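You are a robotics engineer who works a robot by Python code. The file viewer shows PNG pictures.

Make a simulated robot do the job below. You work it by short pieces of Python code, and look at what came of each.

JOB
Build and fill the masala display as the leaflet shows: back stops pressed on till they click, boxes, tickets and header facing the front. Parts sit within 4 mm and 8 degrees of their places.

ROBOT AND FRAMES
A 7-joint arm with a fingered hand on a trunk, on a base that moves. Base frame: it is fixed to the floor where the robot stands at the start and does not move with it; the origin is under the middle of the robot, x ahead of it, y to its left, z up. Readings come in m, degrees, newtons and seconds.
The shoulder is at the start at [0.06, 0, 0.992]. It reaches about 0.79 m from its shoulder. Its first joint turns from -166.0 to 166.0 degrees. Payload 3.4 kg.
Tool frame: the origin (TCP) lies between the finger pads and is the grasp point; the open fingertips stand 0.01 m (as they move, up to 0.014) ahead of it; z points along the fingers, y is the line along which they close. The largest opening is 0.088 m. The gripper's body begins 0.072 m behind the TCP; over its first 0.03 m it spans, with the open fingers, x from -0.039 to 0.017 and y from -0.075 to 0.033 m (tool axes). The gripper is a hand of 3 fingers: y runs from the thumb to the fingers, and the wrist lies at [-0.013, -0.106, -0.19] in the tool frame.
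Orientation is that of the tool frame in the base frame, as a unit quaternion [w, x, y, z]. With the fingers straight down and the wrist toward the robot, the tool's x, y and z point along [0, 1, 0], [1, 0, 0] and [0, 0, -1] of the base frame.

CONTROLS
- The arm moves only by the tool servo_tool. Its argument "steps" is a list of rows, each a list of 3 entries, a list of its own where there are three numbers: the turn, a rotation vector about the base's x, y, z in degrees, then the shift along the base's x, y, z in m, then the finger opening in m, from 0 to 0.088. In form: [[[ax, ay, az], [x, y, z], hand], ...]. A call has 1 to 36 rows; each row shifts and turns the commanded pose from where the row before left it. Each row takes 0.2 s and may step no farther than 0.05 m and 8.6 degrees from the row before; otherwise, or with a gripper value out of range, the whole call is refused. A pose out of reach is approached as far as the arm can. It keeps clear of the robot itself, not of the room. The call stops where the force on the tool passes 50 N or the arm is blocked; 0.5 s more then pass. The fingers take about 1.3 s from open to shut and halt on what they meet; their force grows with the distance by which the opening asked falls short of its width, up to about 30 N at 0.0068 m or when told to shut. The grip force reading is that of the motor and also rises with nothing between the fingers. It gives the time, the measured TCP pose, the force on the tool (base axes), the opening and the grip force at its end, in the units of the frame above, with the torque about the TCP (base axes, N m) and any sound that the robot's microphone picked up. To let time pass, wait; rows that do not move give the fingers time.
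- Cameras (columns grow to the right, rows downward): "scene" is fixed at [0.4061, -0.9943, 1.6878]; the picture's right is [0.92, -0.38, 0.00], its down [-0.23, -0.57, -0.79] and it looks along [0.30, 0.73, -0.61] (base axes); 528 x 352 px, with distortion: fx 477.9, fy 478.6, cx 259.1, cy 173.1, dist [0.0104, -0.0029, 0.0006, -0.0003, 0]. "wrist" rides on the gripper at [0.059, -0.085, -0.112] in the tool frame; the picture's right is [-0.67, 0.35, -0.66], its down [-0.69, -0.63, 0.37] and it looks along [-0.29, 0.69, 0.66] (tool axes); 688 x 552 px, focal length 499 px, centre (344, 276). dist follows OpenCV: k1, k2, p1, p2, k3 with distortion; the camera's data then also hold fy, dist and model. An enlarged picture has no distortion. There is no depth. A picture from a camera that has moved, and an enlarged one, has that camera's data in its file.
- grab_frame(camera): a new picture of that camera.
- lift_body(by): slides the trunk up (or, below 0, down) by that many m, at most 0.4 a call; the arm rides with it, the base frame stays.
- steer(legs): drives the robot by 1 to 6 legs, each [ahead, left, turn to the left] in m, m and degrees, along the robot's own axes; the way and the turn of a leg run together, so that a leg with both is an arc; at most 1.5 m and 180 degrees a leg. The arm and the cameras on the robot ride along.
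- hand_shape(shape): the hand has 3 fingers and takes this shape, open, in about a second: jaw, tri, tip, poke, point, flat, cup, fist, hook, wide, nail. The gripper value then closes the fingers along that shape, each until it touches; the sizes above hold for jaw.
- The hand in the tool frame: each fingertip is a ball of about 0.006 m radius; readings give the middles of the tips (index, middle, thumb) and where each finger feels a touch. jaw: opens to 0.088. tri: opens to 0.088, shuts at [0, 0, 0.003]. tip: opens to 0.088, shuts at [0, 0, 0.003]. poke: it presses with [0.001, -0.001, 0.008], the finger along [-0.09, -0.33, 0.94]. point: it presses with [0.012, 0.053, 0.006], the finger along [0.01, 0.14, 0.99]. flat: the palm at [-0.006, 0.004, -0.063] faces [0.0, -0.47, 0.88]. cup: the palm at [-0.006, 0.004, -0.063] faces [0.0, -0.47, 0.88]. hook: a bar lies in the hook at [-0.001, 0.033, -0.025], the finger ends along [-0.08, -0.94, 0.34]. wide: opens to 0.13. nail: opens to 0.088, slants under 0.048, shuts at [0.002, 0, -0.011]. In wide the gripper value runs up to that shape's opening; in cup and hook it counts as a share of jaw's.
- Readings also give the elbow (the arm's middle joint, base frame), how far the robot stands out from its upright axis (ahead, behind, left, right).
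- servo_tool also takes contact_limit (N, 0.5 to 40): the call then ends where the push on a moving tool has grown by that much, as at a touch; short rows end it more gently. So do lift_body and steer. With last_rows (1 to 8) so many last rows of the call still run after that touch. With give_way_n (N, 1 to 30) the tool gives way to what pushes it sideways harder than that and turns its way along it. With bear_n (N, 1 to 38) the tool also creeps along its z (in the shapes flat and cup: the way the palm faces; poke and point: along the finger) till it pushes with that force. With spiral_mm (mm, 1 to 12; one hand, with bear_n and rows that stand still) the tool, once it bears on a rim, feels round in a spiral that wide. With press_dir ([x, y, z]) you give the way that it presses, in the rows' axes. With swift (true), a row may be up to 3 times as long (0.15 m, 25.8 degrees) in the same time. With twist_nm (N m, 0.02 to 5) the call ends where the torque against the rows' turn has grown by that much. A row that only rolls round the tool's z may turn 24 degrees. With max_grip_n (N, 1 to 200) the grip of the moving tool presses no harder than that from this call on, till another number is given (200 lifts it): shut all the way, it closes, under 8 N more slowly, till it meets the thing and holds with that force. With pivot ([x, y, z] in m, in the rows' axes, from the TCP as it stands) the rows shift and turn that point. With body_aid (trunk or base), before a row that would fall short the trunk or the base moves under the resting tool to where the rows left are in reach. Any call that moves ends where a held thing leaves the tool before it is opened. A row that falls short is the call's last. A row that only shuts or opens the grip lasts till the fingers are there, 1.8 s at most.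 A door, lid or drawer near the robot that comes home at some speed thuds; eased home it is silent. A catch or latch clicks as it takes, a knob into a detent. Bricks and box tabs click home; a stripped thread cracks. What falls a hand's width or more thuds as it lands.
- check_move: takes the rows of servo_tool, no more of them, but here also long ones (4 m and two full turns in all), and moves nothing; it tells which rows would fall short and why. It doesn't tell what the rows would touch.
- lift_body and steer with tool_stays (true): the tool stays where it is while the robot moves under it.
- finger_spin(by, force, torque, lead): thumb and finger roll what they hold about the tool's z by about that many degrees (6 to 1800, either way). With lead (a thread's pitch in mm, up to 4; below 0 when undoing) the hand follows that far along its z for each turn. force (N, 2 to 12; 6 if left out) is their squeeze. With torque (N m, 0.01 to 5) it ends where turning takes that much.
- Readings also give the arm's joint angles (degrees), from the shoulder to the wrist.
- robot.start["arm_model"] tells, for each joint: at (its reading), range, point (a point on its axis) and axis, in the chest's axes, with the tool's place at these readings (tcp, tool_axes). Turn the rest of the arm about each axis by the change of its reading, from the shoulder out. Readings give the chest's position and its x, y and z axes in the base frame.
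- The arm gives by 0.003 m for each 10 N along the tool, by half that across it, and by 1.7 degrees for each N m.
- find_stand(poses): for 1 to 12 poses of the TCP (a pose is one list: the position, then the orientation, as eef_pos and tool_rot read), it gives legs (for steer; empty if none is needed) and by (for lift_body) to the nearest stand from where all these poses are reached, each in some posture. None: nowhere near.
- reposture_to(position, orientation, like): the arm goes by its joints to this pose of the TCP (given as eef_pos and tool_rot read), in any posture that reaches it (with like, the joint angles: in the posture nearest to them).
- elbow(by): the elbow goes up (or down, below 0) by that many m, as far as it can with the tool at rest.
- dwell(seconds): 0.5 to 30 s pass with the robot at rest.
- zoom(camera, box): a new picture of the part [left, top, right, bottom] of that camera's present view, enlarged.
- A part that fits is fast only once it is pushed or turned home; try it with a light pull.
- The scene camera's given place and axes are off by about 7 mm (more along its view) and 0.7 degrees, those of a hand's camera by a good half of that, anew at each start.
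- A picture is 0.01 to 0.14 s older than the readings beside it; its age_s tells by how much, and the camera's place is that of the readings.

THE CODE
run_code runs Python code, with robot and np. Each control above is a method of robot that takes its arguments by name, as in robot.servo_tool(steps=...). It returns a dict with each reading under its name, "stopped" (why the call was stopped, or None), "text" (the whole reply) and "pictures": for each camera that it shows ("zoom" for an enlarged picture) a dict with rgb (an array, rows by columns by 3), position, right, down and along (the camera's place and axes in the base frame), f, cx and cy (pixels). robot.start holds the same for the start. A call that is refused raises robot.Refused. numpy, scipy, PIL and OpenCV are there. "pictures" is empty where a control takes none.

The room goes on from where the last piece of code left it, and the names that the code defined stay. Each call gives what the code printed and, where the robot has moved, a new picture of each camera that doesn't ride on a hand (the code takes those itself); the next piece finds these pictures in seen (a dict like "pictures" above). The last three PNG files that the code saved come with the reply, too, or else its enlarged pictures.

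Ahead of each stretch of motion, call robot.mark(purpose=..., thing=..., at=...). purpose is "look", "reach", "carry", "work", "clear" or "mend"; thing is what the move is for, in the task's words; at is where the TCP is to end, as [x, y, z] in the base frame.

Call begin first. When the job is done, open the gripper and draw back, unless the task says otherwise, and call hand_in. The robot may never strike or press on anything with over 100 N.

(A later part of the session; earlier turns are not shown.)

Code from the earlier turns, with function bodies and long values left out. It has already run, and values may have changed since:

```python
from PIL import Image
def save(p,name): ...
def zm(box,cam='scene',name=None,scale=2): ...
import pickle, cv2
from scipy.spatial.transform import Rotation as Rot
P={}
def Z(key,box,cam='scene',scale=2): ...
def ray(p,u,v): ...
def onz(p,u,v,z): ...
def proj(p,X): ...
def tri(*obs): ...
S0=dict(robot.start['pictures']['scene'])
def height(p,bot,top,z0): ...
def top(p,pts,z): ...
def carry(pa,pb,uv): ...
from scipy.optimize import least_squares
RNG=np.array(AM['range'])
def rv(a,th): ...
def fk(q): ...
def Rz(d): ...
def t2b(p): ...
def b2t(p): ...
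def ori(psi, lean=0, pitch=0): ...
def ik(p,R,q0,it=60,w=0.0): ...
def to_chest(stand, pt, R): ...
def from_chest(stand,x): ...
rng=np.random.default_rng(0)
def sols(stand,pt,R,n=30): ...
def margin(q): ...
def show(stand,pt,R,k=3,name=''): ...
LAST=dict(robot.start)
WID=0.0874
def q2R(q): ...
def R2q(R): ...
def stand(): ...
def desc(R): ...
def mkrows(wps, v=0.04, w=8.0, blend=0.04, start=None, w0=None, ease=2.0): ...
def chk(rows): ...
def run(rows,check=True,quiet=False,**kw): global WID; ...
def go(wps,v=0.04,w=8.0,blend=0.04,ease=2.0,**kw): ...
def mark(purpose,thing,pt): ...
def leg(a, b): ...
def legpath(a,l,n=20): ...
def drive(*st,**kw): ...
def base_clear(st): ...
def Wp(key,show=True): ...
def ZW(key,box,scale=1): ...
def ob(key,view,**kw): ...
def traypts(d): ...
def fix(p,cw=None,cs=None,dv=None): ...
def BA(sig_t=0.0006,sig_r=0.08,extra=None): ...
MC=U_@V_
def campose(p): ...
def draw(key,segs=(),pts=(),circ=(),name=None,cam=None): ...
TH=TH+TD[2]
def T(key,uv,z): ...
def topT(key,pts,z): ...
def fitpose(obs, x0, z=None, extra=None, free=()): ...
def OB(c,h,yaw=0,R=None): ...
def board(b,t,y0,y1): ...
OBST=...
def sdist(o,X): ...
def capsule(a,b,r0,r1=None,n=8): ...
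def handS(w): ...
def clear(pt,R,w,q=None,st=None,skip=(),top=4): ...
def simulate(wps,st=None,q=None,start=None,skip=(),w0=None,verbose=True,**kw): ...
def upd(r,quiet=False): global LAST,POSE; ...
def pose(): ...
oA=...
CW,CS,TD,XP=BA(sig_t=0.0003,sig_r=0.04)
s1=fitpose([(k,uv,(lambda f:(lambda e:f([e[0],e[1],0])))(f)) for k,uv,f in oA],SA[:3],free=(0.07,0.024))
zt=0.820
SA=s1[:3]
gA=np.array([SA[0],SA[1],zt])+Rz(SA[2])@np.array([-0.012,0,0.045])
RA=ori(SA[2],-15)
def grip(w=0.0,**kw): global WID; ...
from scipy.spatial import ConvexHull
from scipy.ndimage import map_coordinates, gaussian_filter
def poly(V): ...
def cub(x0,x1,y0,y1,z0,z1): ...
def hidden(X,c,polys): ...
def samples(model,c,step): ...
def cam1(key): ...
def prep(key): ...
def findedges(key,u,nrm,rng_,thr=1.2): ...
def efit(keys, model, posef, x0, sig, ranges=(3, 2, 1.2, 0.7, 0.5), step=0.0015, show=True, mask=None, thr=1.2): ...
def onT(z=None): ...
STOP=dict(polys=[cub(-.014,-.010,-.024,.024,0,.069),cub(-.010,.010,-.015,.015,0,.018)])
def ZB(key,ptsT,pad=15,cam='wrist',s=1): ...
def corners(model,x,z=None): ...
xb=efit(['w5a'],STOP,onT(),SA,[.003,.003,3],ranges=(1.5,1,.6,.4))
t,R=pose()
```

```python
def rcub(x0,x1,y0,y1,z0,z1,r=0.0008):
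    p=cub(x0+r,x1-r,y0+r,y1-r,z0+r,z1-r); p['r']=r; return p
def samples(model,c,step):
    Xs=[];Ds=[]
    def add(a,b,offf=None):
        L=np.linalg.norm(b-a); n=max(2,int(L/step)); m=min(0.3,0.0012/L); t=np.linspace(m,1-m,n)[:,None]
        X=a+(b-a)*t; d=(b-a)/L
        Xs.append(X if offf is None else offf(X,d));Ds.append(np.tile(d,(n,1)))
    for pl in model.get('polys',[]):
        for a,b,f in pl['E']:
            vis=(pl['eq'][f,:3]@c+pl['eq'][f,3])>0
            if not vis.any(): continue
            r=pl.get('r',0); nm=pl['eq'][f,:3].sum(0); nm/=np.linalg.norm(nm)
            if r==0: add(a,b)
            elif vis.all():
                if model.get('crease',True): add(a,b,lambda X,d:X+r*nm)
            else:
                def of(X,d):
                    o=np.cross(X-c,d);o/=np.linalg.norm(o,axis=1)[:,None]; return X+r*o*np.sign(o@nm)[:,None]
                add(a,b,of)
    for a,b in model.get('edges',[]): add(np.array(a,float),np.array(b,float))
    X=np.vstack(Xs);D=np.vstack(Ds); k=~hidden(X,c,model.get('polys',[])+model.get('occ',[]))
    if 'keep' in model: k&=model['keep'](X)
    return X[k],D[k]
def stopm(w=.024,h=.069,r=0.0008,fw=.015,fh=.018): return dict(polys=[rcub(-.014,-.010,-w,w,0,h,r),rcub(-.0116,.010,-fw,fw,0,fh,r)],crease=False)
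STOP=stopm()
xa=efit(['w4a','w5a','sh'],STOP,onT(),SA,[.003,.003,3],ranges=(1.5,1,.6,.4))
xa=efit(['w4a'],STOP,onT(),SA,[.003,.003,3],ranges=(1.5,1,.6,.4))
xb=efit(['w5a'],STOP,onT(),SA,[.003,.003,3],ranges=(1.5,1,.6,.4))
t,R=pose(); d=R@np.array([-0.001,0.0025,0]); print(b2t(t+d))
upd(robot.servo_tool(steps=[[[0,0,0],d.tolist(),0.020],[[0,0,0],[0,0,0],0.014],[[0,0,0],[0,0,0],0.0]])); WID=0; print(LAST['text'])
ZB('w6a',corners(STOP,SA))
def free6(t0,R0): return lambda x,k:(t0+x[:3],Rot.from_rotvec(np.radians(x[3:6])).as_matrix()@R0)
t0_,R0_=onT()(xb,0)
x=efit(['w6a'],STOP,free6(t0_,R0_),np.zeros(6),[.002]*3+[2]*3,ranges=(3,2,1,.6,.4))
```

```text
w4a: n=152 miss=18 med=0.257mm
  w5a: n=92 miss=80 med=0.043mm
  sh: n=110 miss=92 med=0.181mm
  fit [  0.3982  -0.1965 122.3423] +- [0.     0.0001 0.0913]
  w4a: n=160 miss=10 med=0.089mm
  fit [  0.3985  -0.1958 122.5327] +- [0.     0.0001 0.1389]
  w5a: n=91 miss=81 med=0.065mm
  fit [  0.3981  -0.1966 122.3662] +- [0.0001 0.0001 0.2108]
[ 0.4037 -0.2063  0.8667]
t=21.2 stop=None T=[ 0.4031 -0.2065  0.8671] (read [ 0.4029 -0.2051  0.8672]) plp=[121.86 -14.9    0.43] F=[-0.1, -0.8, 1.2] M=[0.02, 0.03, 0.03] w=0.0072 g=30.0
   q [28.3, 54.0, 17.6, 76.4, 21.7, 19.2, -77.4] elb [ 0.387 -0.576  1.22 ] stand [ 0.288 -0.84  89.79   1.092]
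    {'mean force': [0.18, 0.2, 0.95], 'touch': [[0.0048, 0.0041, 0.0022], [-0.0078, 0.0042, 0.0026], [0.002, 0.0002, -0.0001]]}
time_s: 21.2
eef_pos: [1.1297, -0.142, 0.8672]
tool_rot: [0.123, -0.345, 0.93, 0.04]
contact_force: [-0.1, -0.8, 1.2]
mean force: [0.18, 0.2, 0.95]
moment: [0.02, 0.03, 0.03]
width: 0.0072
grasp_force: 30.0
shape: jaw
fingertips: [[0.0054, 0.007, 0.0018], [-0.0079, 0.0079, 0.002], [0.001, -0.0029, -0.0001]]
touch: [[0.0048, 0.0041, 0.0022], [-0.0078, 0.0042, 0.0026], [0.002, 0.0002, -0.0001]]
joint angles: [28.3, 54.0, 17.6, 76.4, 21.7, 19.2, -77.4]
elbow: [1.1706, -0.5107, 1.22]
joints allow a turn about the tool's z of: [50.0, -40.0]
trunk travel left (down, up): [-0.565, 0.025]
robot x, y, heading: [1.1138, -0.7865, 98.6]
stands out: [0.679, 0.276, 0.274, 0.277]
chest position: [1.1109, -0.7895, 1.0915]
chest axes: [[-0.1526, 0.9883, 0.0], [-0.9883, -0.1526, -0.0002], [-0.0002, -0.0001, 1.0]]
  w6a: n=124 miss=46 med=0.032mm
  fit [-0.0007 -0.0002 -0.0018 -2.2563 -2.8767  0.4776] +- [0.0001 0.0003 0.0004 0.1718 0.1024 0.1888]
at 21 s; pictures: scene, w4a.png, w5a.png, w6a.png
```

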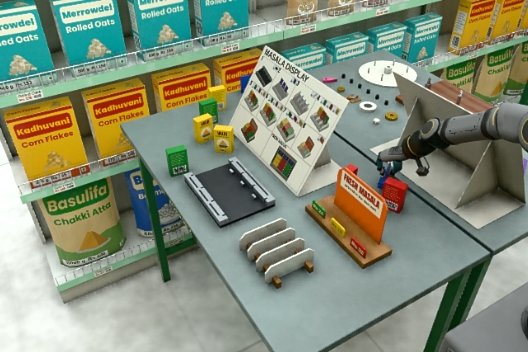

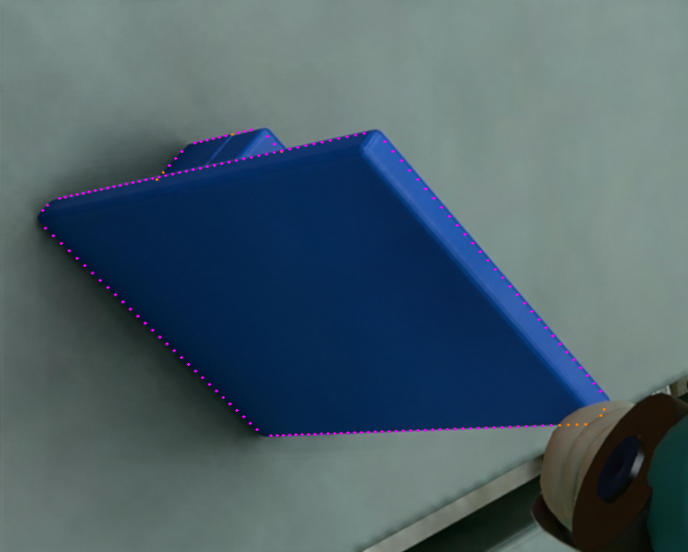

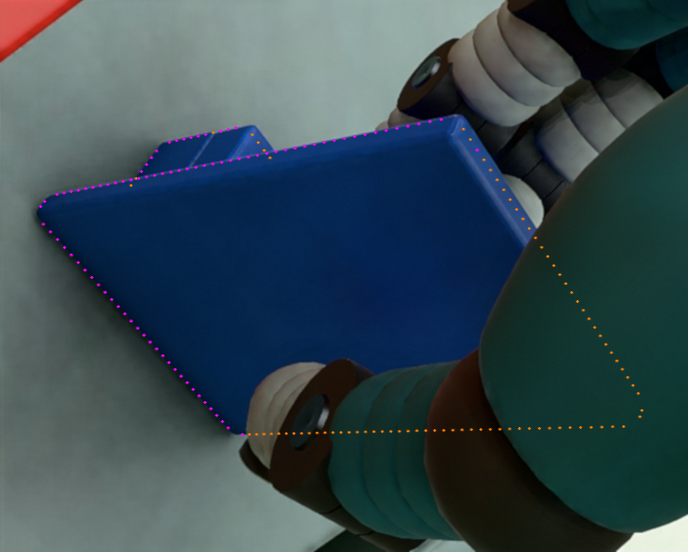

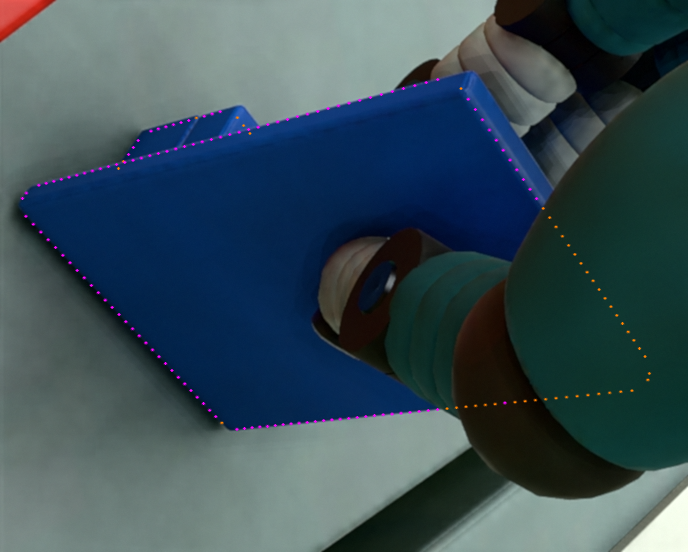

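```python
t,R=pose(); p=b2t(t)
wp=[(p+[0,0,0.10],None,0),((0.30,-0.40,1.10),ori(90,-15),0)]
simulate(wp)
mark('carry','back stop',(0.034,0.066,0.875))
go(wp,blend=0.05)
Wp('w7')
def heldpts(model,H): 
    t,R=pose(); return [b2t(t+R@(H[0]+H[1]@v)) for pl in model['polys'] for v in pl['V']]
t6,R6=free6(t0_,R0_)(x,0); tt,RR=P['w6a']['tcp']; HA=(RR.T@(t6-tt),RR.T@R6); print(HA)
ZB('w7a',heldpts(STOP,HA)); ZB('s7',heldpts(STOP,HA),pad=12,cam='scene',s=2)
```

```text
11 rows; q [ -4. -14.   1. 123. -25.  37.  16.] margin 24 elb [ 0.29 -0.81  1.35] [(0.036, 'wrist', 'leaflet2'), (0.041, 'thumb', 'R1'), (0.042, 'fingers', 'R1'), (0.043, 'fingers', 'table'), (0.044, 'thumb', 'table'), (0.046, 'fore', 'leaflet2')]
t=23.9 stop=None T=[ 0.2988 -0.399   1.0993] (read [ 0.2987 -0.3983  1.0994]) plp=[ 89.77 -15.13  -0.49] F=[-0.2, 0.3, -0.8] M=[-0.01, 0.01, -0.01] w=0.0063 g=30.2
   q [-2.5, -13.2, 2.1, 122.3, -25.1, 36.1, 15.7] elb [ 0.286 -0.81   1.353] stand [ 0.289 -0.84  89.79   1.092]
    {'touch': [[0.0056, 0.0051, 0.0023], [-0.0085, 0.0042, 0.0018], [0.0011, 0.0004, 0.0001]]}
(array([0.0122, 0.0117, 0.0472]), array([[ 0.0303,  0.9692, -0.2445],
       [ 0.9984, -0.0174,  0.0547],
       [ 0.0488, -0.2457, -0.9681]]))
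at 24 s; pictures: scene, w7.png, w7a.png, s7.png
```

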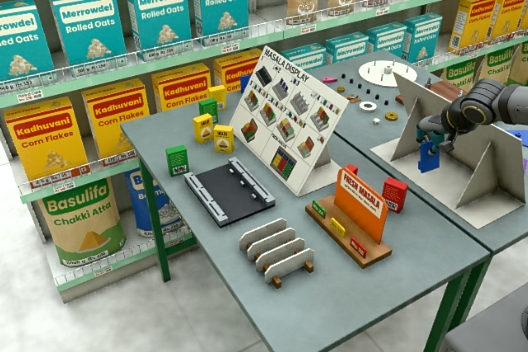

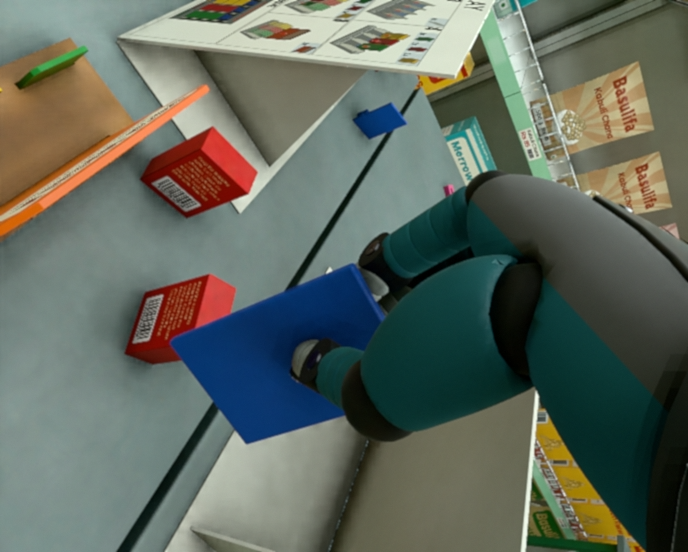

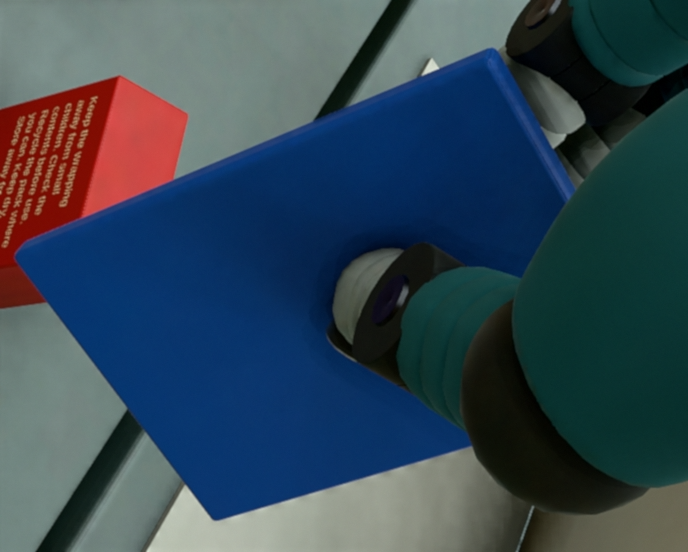

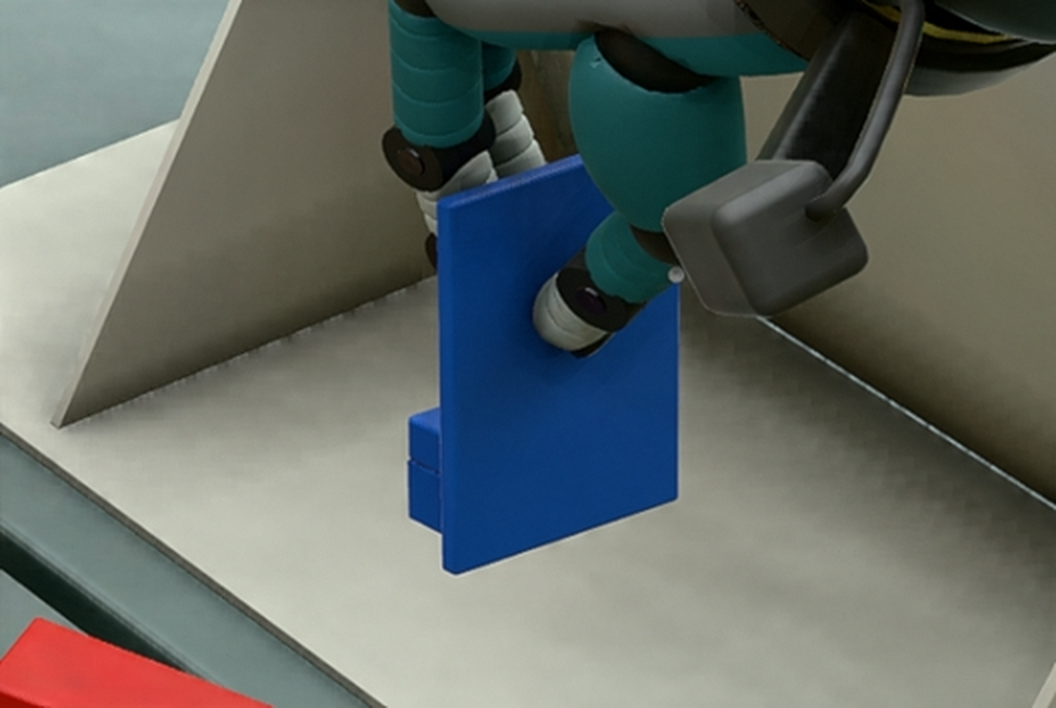

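```python
ZW('w7b',[335,80,425,155],2)
def Z2T(key,uv,z): return T(key,uv,z)
print(T('w7',(362,128),zt))
def heldfit_pts(obs,H0):
    def res(x):
        r=[]
        for k,uv,l in obs:
            t,R=P[k]['tcp'] if 'tcp' in P[k] else pose()
            r.append(proj(fix(P[k]),t+R@(H0[0]+x[:3]+Rot.from_rotvec(np.radians(x[3:])).as_matrix()@H0[1]@np.array(l)))[0]-uv)
        return np.concatenate(r)
    s=least_squares(res,np.zeros(6),x_scale=[.001]*3+[1]*3); print(s.x,res(s.x).round(1))
    return H0[0]+s.x[:3],Rot.from_rotvec(np.radians(s.x[3:])).as_matrix()@H0[1]
o1=[('w7a',(14,257),(-.014,.024,0)),('w7a',(215,521),(-.014,-.024,0)),('w7a',(494,46),(-.010,.024,.069))]
o2=[('s7',(456,576),(-.014,.024,0)),('s7',(679,498),(-.014,-.024,0)),('s7',(438,200),(-.010,.024,.069)),('s7',(408,516),(.01,.015,0))]
HA2=heldfit_pts(o1+o2,HA); heldfit_pts(o1,HA); print(HA2)
print(LAST['fingertips'])
```

```text
[0.406  0.2168 0.82  ]
[-0.001  -0.0107 -0.0017 14.2268 -0.8519  4.3204] [-2.8  1.2  1.2  2.5  0.   2.  -1.5 -1.1 -0.4 -0.8 -2.2 -1.  -2.9 -1.3]
[-0.0013 -0.0098  0.0001 15.5242 -0.5395  4.2234] [ 0.  0.  0.  0.  0. -0.]
(array([0.0112, 0.001 , 0.0455]), array([[-0.0463,  0.969 , -0.2427],
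       [ 0.9551,  0.1141,  0.2733],
       [ 0.2926, -0.2192, -0.9308]]))
[[0.0054, 0.0066, 0.0033], [-0.0081, 0.0071, 0.0025], [0.0029, -0.0017, -0.001]]
at 24 s; pictures: w7b.png
```

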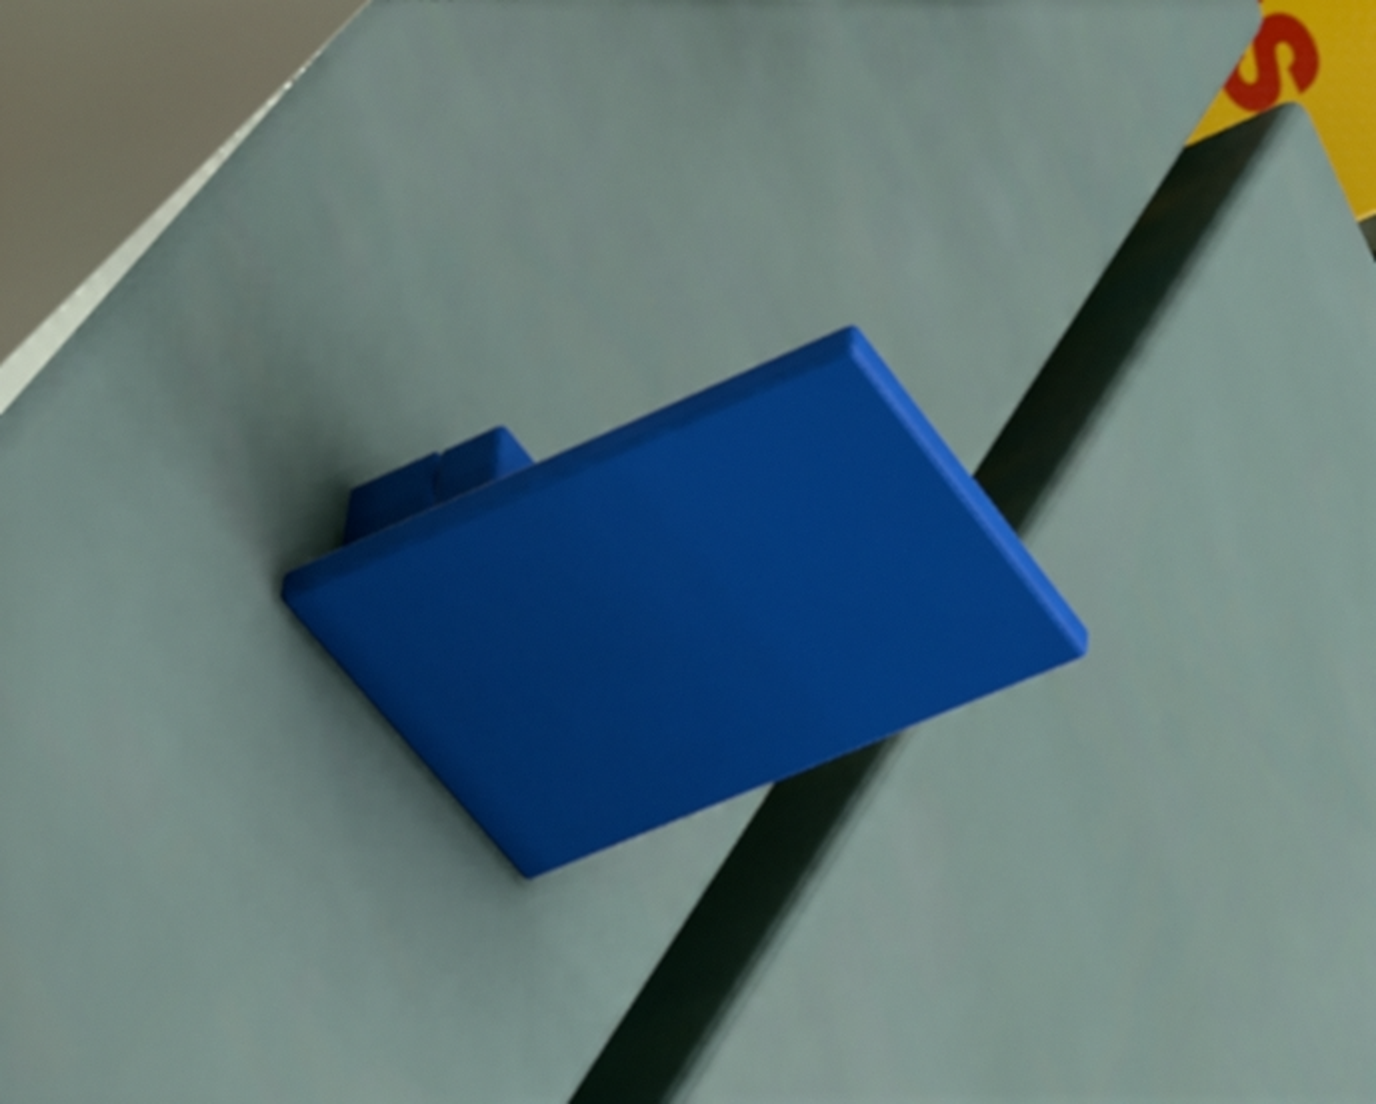

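```python
SC=fitpose([('w7b',(281,596),(-.014,.024,0)),('w7b',(528,880),(-.014,-.024,0)),('w7b',(854,324),(-.010,.024,.069)),('w7b',(1087,657),(-.014,-.024,.069)),('w7b',(502,426),(.01,.015,.018)),('w7b',(351,491),(.01,.015,0))],[0.41,0.22,90])
upd(robot.dwell(seconds=2)); print(LAST['fingertips'])
ZB('w8a',heldpts(STOP,HA));
```

```text
pose [  0.4016   0.2229 113.829 ] res [ 1.1  2.7  3.7  2.9 -0.8 -1.9  0.8  3.9 -7.3 -2.4  3.2 -5.2]
t=25.9 stop=None T=[ 0.2985 -0.399   1.0995] (read [ 0.2984 -0.3982  1.0996]) plp=[ 89.81 -15.1   -0.43] F=[0.2, -0.3, -0.2] M=[-0.02, 0.02, 0.01] w=0.0059 g=29.7
   q [-2.5, -13.1, 2.2, 122.2, -25.0, 36.2, 15.5] elb [ 0.286 -0.81   1.353] stand [ 0.288 -0.84  89.79   1.092]
    {'mean force': [-0.07, -0.04, -0.03], 'touch': [[0.0056, 0.0043, 0.002], [-0.01, 0.0029, 0.0008], [0.0009, 0.0002, 0.0001]]}
[[0.0049, 0.007, 0.0022], [-0.0109, 0.0066, 0.0017], [0.001, -0.0032, -0.0013]]
at 26 s; pictures: scene, w8a.png
```

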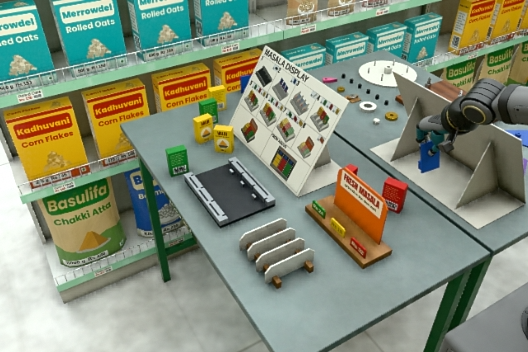

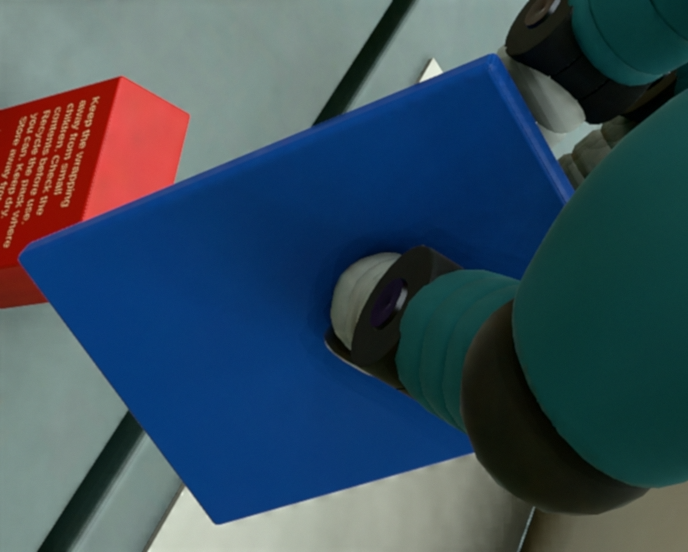

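```python
for n,key,pts in [('G1','w1c',[(469,904),(689,817),(620,708),(396,783)]),('Y2','w1c',[(885,449),(1080,525),(1077,437),(886,360)]),('Y1','w1a',[(376,717),(567,624),(468,505),(269,588)]),('G2','w1a',[(302,239),(510,212),(431,94),(217,112)]),('R3','w1a',[(1031,211),(1123,130),(1046,42),(957,120)]),('Y3','sd',[(287,367),(441,339),(414,303),(263,331)])]:
    print(n,end=' ');topT(key,pts,zt+0.0835)
print('G3',[T('w1a',uv,zt) for uv in [(644,100),(717,190),(832,150)]])
print('SB',T('sd',(600,388),zt),T('sd',(592,218),zt+.069),T('sd',(708,197),zt+.069),T('sd',(622,341),zt+.018))
print('leaf top R',tri((fix(P['w7']),455,76),(fix(S0),348,101)),b2t(tri((fix(P['w7']),455,76),(fix(S0),348,101))[0]))
print('leaf top L',b2t(tri((fix(P['w2']),508,28),(fix(S0),265,45))[0]))
print('leaf bot',T('w1a',(525,682),zt),T('w7',(119,39),zt),'foot',T('w7',(240,213),zt),'rib',T('w7',(270,166),zt))
print('table corner',T('w7b',(1262,10),zt),T('w7b',(1295,101),zt))
Z('t0',[400,220,528,352]);
```

```text
G1 w1c c [-0.0813  0.1675  0.9035] len [0.0557 0.0269 0.0548 0.0273] ang [ -5.6  84.5 174.  -97.2]
Y2 w1c c [0.0889 0.1979 0.9035] len [0.056  0.028  0.0559 0.0273] ang [ -41.4   47.2  139.4 -133.2]
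Y1 w1a c [0.06   0.2865 0.9035] len [0.0558 0.0271 0.0552 0.0275] ang [   6.6   96.9 -173.7  -84.3]
G2 w1a c [0.1193 0.373  0.9035] len [0.0551 0.0268 0.0549 0.0271] ang [ -0.9  88.  178.8 -92.5]
R3 w1a c [0.3315 0.3606 0.9035] len [0.0584 0.0264 0.0559 0.0254] ang [  16.2  105.6 -162.6  -80. ]
Y3 sd c [0.1879 0.4421 0.9035] len [0.0555 0.029  0.0552 0.0284] ang [ -9.7  81.8 170.9 -98.8]
G3 [array([0.3193, 0.4365, 0.82  ]), array([0.3231, 0.4099, 0.82  ]), array([0.3759, 0.416 , 0.82  ])]
SB [0.3157 0.5005 0.82  ] [0.3161 0.5031 0.889 ] [0.3612 0.4958 0.889 ] [0.3248 0.4989 0.838 ]
leaf top R (array([ 1.0199, -0.0635,  1.083 ]), [0.0006, 0.0006]) [ 0.3064 -0.1107  1.083 ]
leaf top L [0.3335 0.3484 1.0635]
leaf bot [0.1592 0.3039 0.82  ] [ 0.1566 -0.1094  0.82  ] foot [ 0.3485 -0.1127  0.82  ] rib [ 0.338  -0.0271  0.82  ]
table corner [0.4469 0.5262 0.82  ] [0.4596 0.5235 0.82  ]
at 26 s; pictures: t0.png
```

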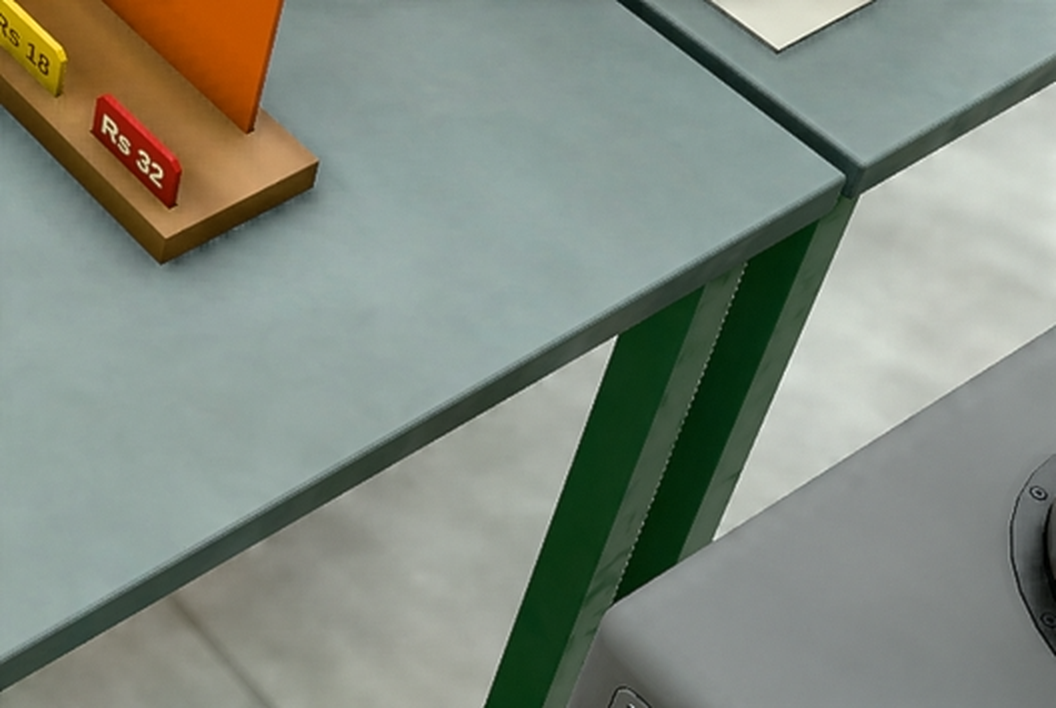

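```python
BOX={'G1':(-0.0813,0.1675,84.2),'Y2':(0.0889,0.1979,229),'Y1':(0.06,0.2865,276.5),'G2':(0.1193,0.373,89),'R3':(0.3315,0.3606,286.5),'Y3':(0.1879,0.4421,81),'G3':(0.348,0.427,97),'R1':(0.3555,-0.2795,24.5),'R2':(0.283,-0.169,106)} # X,Y,front normal
for k,v in BOX.items(): OBST[k]=OB([v[0],v[1],zt+.042],[.014,.028,.042],v[2])
OBST['leaflet']=board((0.157,zt),(0.306,1.085),-0.111,0.306)
OBST['table']=OB([0.45,0,zt-0.015],[0.60,0.53,0.015])
for i,y in enumerate((-0.027,0.221)): OBST[f'rib{i}']=OB([0.265,y,0.89],[0.04,0.003,0.10],R=rv(np.array([0,1.,0]),np.radians(-20)))
OBST['tray']=OB([0,0,zt+.0122],[.085,.115,.0122])
SB=np.array([0.338,0.487,-99])
def stopOB(s): return OB(np.array([s[0],s[1],zt+.035])+Rz(s[2])@np.array([-.012,0,0]),[.002,.024,.035],s[2])
OBST['SB']=stopOB(SB);OBST['SC']=stopOB(SC)
def base_clear(st):
    pts=np.array([[x,y] for x in np.linspace(-0.1,1.0,30) for y in (-0.48,0.48)]+[[x,y] for x in np.linspace(-0.52,1,30) for y in (0.55,-1.55)])
    l=(pts-np.array(st[:2]))@Rz(st[2])[:2,:2]
    return np.linalg.norm(np.maximum(np.abs(l)-[0.25,0.245],0),axis=1).min()-0.02
a=stand()
for b in [(-0.42,-0.80,45),(-0.52,0.03,0)]:
    print(np.round(leg(a,b),2),np.round([base_clear(s) for s in legpath(a,leg(a,b))][::2],2)); a=b
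mark('carry','back stop',(0.034,0.066,0.875))
drive((-0.42,-0.80,45),(-0.52,0.03,0))
Wp('w9'); Z('t0',[0,60,220,352]);
```

```text
[ -0.24   0.69 -44.79] [0.09 0.09 0.09 0.09 0.09 0.1  0.11 0.13 0.15 0.17]
[  0.23   0.83 -45.  ] [0.18 0.16 0.14 0.13 0.12 0.12 0.13 0.17 0.22 0.27]
t=33.9 stop=None T=[-0.0591 -0.0029  1.099 ] (read [-0.0576 -0.0041  1.0991]) plp=[ -1.03 -15.21  -0.46] F=[-0.2, 0.2, -0.1] M=[-0.01, 0.0, 0.03] w=0.0055 g=29.8
   q [-2.5, -13.2, 2.1, 122.3, -25.0, 36.2, 15.5] elb [-0.47   0.016  1.355] stand [-0.502  0.013 -1.01   1.092]
    {'touch': [[0.0043, 0.0042, 0.0016], [-0.0087, 0.0042, 0.0007], [0.0006, -0.0003, 0.0005]], 'cut short': 'leg 2'}
at 34 s; pictures: scene, w9.png, t0.png
```

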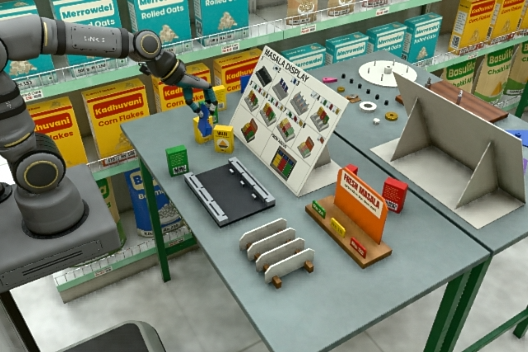

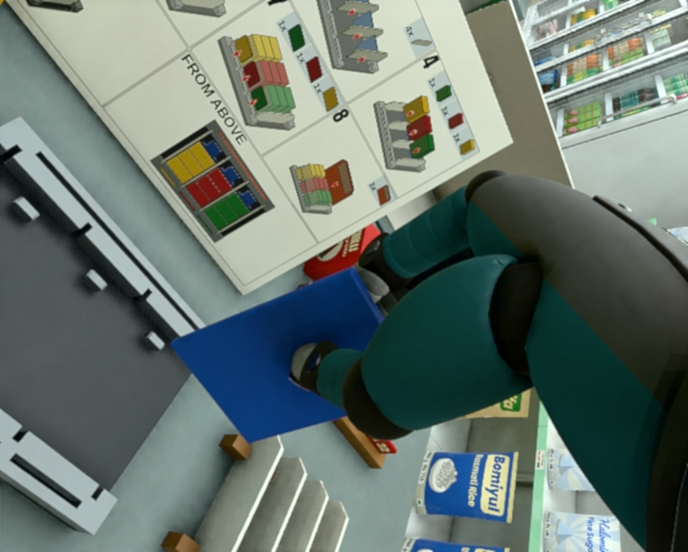

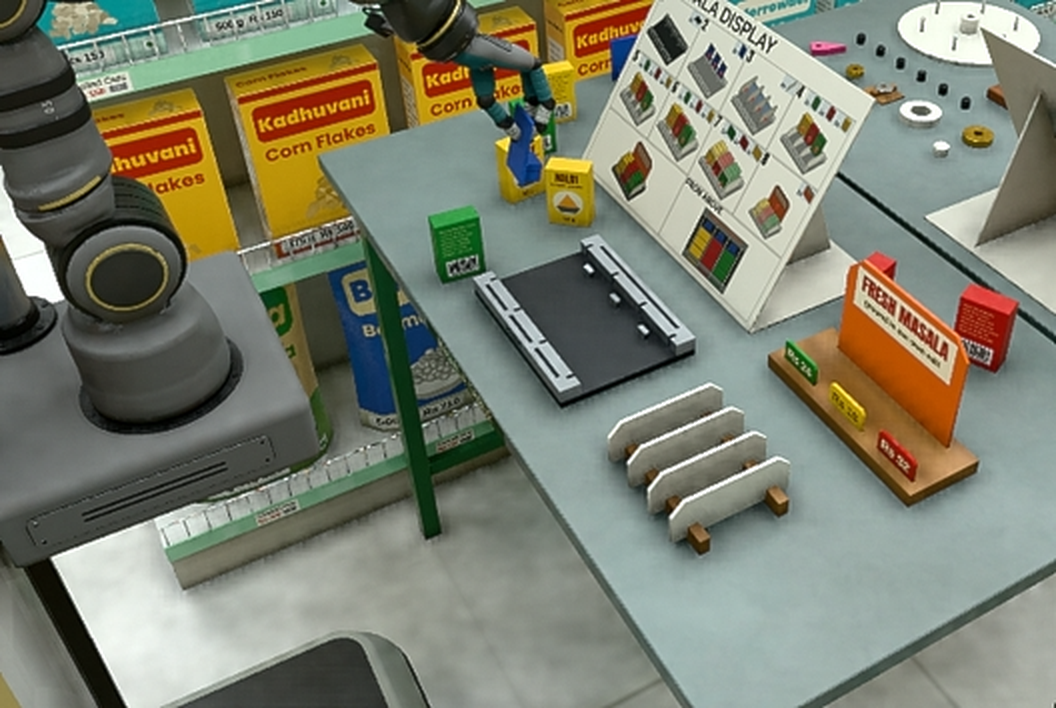

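```python
Z('t0',[0,170,130,300]); Z('t1',[0,255,130,352]); Z('t2',[0,0,240,160])
```

```text
at 34 s; pictures: t0.png, t1.png, t2.png
```

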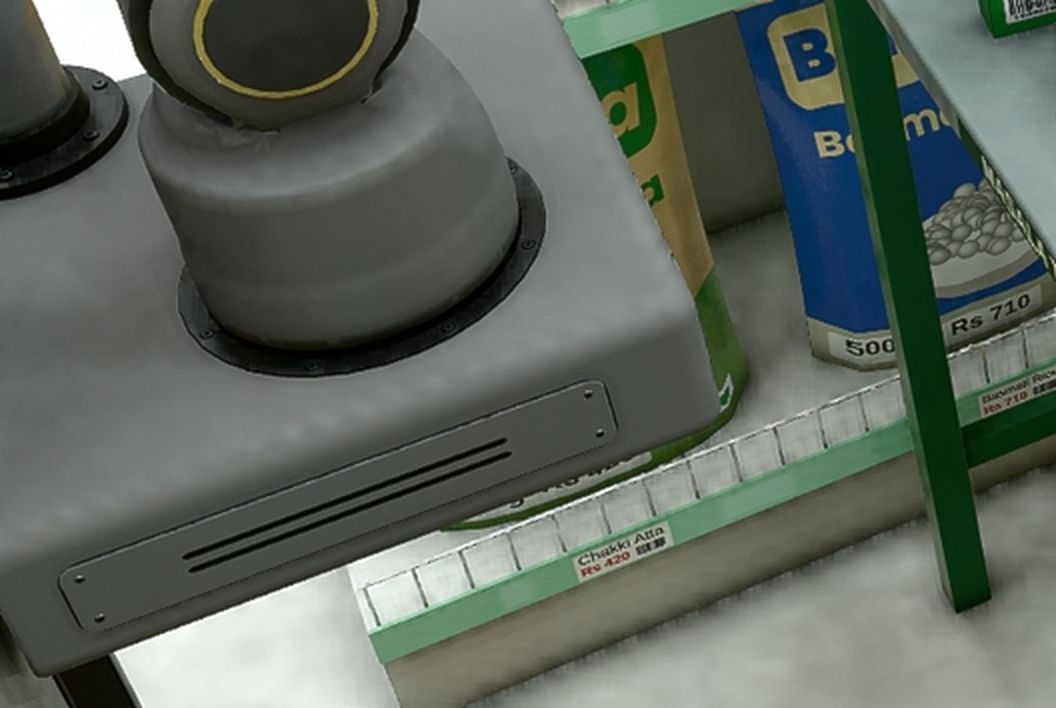

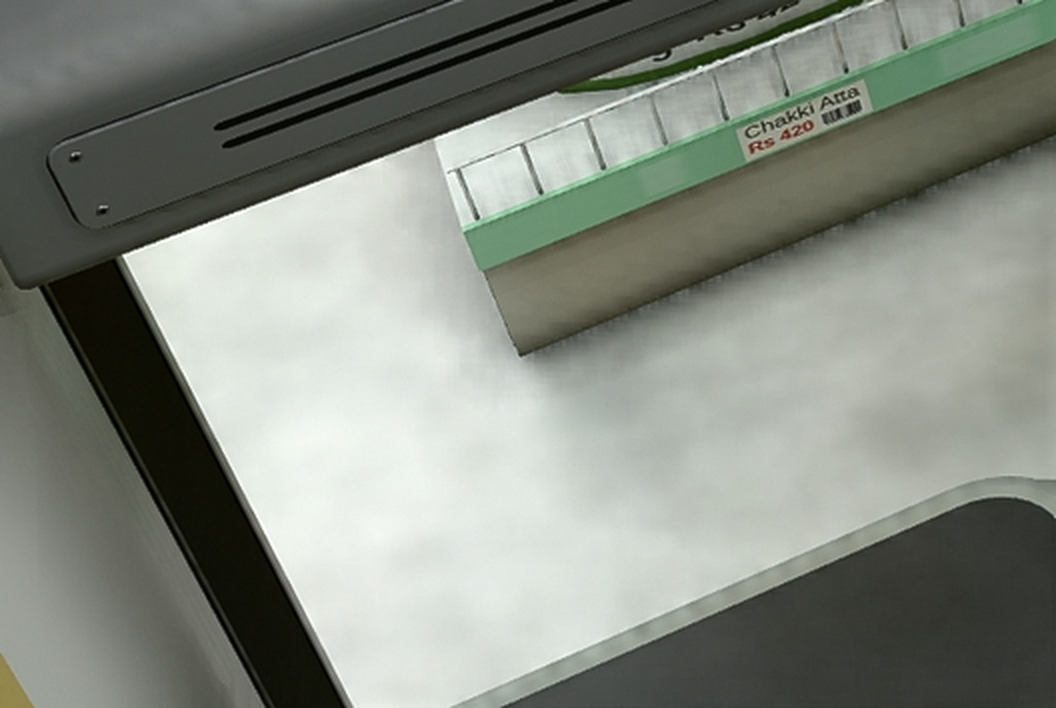

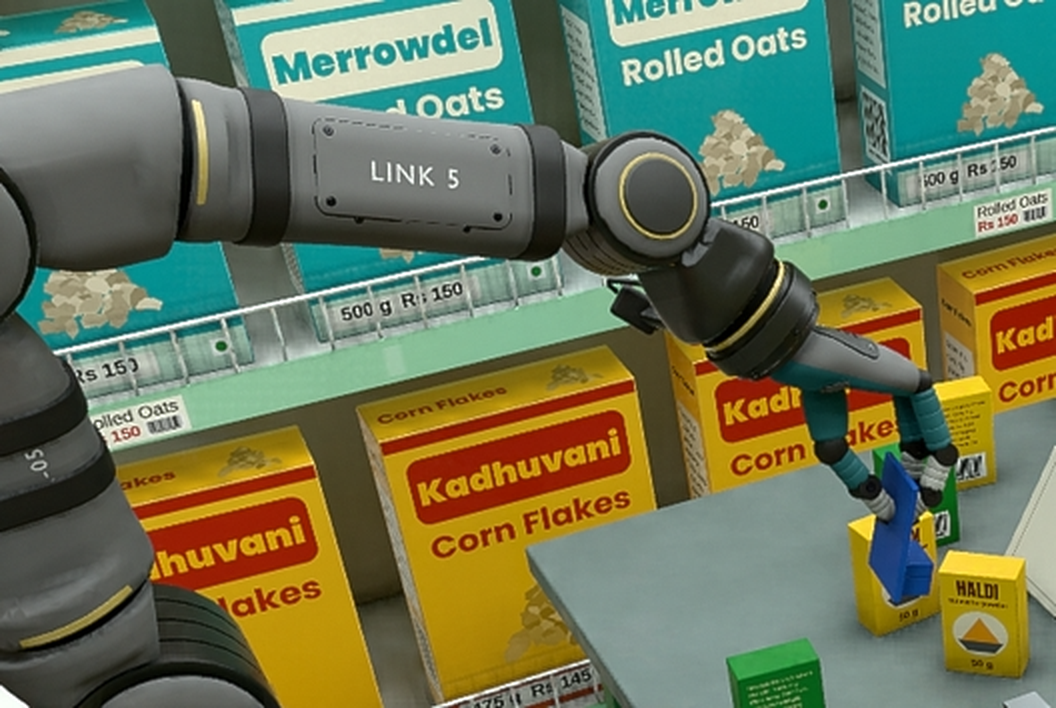

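```python
st=stand()
def rel(pT): return Rz(-st[2])@(pT-np.array([st[0],st[1],st[3]]))
def onrelY(key,uv,y):
    o,d=ray(fix(P[key]),*uv); o=rel(b2t(o)); d=Rz(-st[2]-TH)@d; return o+d*(y-o[1])/d[1]
for z in (-0.153,-0.16): print('top corner',rel(T('t0',(692,305),st[3]+z)),'flange',rel(T('t0',(362,250),st[3]+z)),'mast',rel(T('t0',(127,110),st[3]+z)))
for y in (-0.11,-0.12,-0.13): print(y,'bottom front',onrelY('t0',(722,420),y),'bottom rear',onrelY('t0',(32,678),y))
for y in (-0.06,0,0.06): print(y,'column',onrelY('t1',(120,260),y),onrelY('t1',(352,705),y),onrelY('t1',(42,290),y))
pts=from_chest(st,fk(np.array(LAST['joint angles']))[2]); c=fix(P['t2'])
for i,wpx in ((4,180),(5,130)): print(i,proj(c,t2b(pts[i])),wpx/2/c['f']*((t2b(pts[i])-c['position'])@c['along']))
print('base corner',rel(T('t1',(1010,480),0.3)),rel(T('t1',(1010,480),0.25)),rel(T('t1',(1010,480),0.2)))
```

```text
top corner [ 0.1715 -0.1052 -0.153 ] flange [ 0.0584 -0.0014 -0.153 ] mast [-0.0164  0.1495 -0.153 ]
top corner [ 0.1725 -0.0974 -0.16  ] flange [ 0.0583  0.0073 -0.16  ] mast [-0.0172  0.1597 -0.16  ]
-0.11 bottom front [ 0.1709 -0.11   -0.2173] bottom rear [-0.1038 -0.11   -0.2177]
-0.12 bottom front [ 0.1697 -0.12   -0.2075] bottom rear [-0.1017 -0.12   -0.2079]
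-0.13 bottom front [ 0.1685 -0.13   -0.1977] bottom rear [-0.0996 -0.13   -0.1981]
-0.06 column [-0.0845 -0.06   -0.2711] [-0.0831 -0.06   -0.5198] [-0.1072 -0.06   -0.2715]
0 column [-0.0951  0.     -0.3301] [-0.0936  0.     -0.5955] [-0.1193  0.     -0.3305]
0.06 column [-0.1056  0.06   -0.3891] [-0.104   0.06   -0.6712] [-0.1313  0.06   -0.3895]
4 [[174.5231 160.6612]] 0.07686024219147475
5 [[636.0913 207.2844]] 0.06349754287824096
base corner [ 0.1684  0.1241 -0.7916] [ 0.1718  0.1626 -0.8416] [ 0.1752  0.2011 -0.8916]
at 34 s; pictures: none, as the robot has not moved
```

```python
from scipy.optimize import minimize
def handS(w):
    h=w/2+0.006
    return {'thumb':np.vstack([capsule((0,-h,0.004),(0,-h*0.6-0.02,-0.03),0.007,0.010,5),capsule((0,-h*0.6-0.02,-0.03),(0,-0.042,-0.08),0.010,0.016,5)]),
     'fingers':np.vstack([capsule((x,h,0.004),(x,h*0.7+0.018,-0.028),0.007,0.009,4) for x in (0.006,-0.01)]+[capsule((x,h*0.7+0.018,-0.028),(x,0.022,-0.07),0.009,0.011,4) for x in (0.008,-0.012)]),
     'palm':capsule((-0.01,0.005,-0.075),(-0.013,-0.04,-0.105),0.026,0.03,4),
     'wrist':capsule((-0.013,-0.052,-0.12),(-0.013,-0.106,-0.19),0.04,0.046,5),
     'cam':capsule((0.059,-0.085,-0.112),(0.064,-0.099,-0.125),0.022,n=2)}
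def armS(q,st,w):
    x,R,pts,_=fk(q); Rc=Rz(st[2]); o=np.array([st[0],st[1],st[3]]); x=Rc@x+o;R=Rc@R;pts=pts@Rc.T+o
    parts={k:np.c_[x+v[:,:3]@R.T,v[:,3]] for k,v in handS(w).items()}
    parts['fore']=capsule(pts[4],pts[5],0.04,0.034,12); parts['elbow']=capsule(pts[3],pts[4],0.055,0.045,4); parts['upper']=capsule(pts[1],pts[3],0.06,0.05,6)
    return parts,x,R
def clear(pt,R,w,q=None,st=None,skip=(),top=4):
    parts,_,_=armS(q,st,w)
    out=[(round(float((sdist(o,v[:,:3])-v[:,3]).min()),3),k,n) for k,v in parts.items() for n,o in OBST.items() if n not in skip]
    return sorted(out)[:top]
def chest_clear(st,skip=()):
    g=np.array([[x,y,-0.218+dz] for x in np.linspace(-0.1,0.175,12) for y in np.linspace(-.115,.115,10) for dz in (0,0.03)]+[[-0.08,y,0.81-st[3]] for y in (-.1,0,.1)])
    g=g@Rz(st[2]).T+[st[0],st[1],st[3]]
    return sorted((round(float(sdist(o,g).min()),3),n) for n,o in OBST.items() if n not in skip)[:3]
def search(target,psi,st,skip,lean_rng=(-50,50),pitch_rng=(-25,25),yaw_rng=(-10,10),w=0.025,n=10,pen=0.0,mmin=8):
    out=[]; obs=[o for k,o in OBST.items() if k not in skip and k!='table']
    def cl(q):
        parts,x,R=armS(q,st,w); A=np.vstack(list(parts.values()))
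        return np.array([(sdist(o,A[:,:3])-A[:,3]).min() for o in obs])
    for i in range(n):
        a0=np.array([rng.uniform(*r_) for r_ in (yaw_rng,lean_rng,pitch_rng)])
        q0=np.array([rng.uniform(-70,30),rng.uniform(30,70),rng.uniform(-50,50),rng.uniform(30,90),rng.uniform(-120,120),rng.uniform(-90,90),rng.uniform(-150,150)])
        q0,_=ik(*to_chest(st,target,ori(psi+a0[0],a0[1],a0[2])),q0,it=25)
        def eq(z):
            x,R,_,_=fk(z[:7]*50); p,Rr=to_chest(st,target,ori(psi+z[7]*50,z[8]*50,z[9]*50))
            return np.r_[(x-p)*5,Rot.from_matrix(R@Rr.T).as_rotvec()]
        s=minimize(lambda z:-z[10]+pen*(z[7]**2*4+z[8]**2+(z[9]-0.2)**2),np.r_[q0/50,a0/50,0],method='SLSQP',bounds=[((a+mmin)/50,(b-mmin)/50) for a,b in RNG]+[(a/50,b/50) for a,b in (yaw_rng,lean_rng,pitch_rng)]+[(-1,0.45)],
            constraints=[dict(type='eq',fun=eq),dict(type='ineq',fun=lambda z:cl(z[:7]*50)*10-z[10])],options=dict(maxiter=40,ftol=1e-4))
        if np.abs(eq(s.x)).max()<5e-3: out.append((s.fun,s.x[:7]*50,s.x[7:10]*50))
    out.sort(key=lambda a:a[0])
    for f,q,a in out[:2]: print('  yaw,lean,pitch',a.round(),'q',q.round(),'elb',from_chest(st,fk(q)[2])[3].round(2),clear(None,None,w,q,st,list(skip)+['table'],3))
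    return out
import time
gC=np.array([SC[0],SC[1],zt])+Rz(SC[2])@np.array([-0.012,0,0.058]); gB=np.array([SB[0],SB[1],zt])+Rz(SB[2])@np.array([-0.012,0,0.055])
t_=time.time()
for st in [(-0.165,0.015,0,1.117)]:
    print(st,chest_clear(st))
    for psi in (113.8,-66.2): print(' C',psi); search(gC,psi,st,['SC'],n=6)
print(time.time()-t_)
```

```text
(-0.165, 0.015, 0, 1.117) [(0.022, 'G1'), (0.055, 'tray'), (0.079, 'table')]
 C 113.8
  yaw,lean,pitch [ 8. -6. 20.] q [ -13.   65.   10.   52.    9.   63. -111.] elb [0.14 0.08 1.2 ] [(0.02, 'fore', 'leaflet'), (0.056, 'cam', 'leaflet'), (0.059, 'fingers', 'rib1')]
  yaw,lean,pitch [ 4. -6. 18.] q [ -17.   65.   -2.   52. -156.  -64.   67.] elb [0.13 0.09 1.2 ] [(0.019, 'fore', 'leaflet'), (0.054, 'cam', 'leaflet'), (0.062, 'wrist', 'leaflet')]
 C -66.2
  yaw,lean,pitch [10. -3. 25.] q [-17.  64.  11.  52. 155. -67. -91.] elb [0.13 0.1  1.2 ] [(0.016, 'fore', 'leaflet'), (0.042, 'wrist', 'leaflet'), (0.074, 'thumb', 'rib1')]
  yaw,lean,pitch [-1. -2. 25.] q [-16.  65.  13.  52. 154. -68. -79.] elb [0.13 0.09 1.2 ] [(0.016, 'fore', 'leaflet'), (0.041, 'wrist', 'leaflet'), (0.077, 'thumb', 'rib1')]
10.397977590560913
at 34 s; pictures: none, as the robot has not moved
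```

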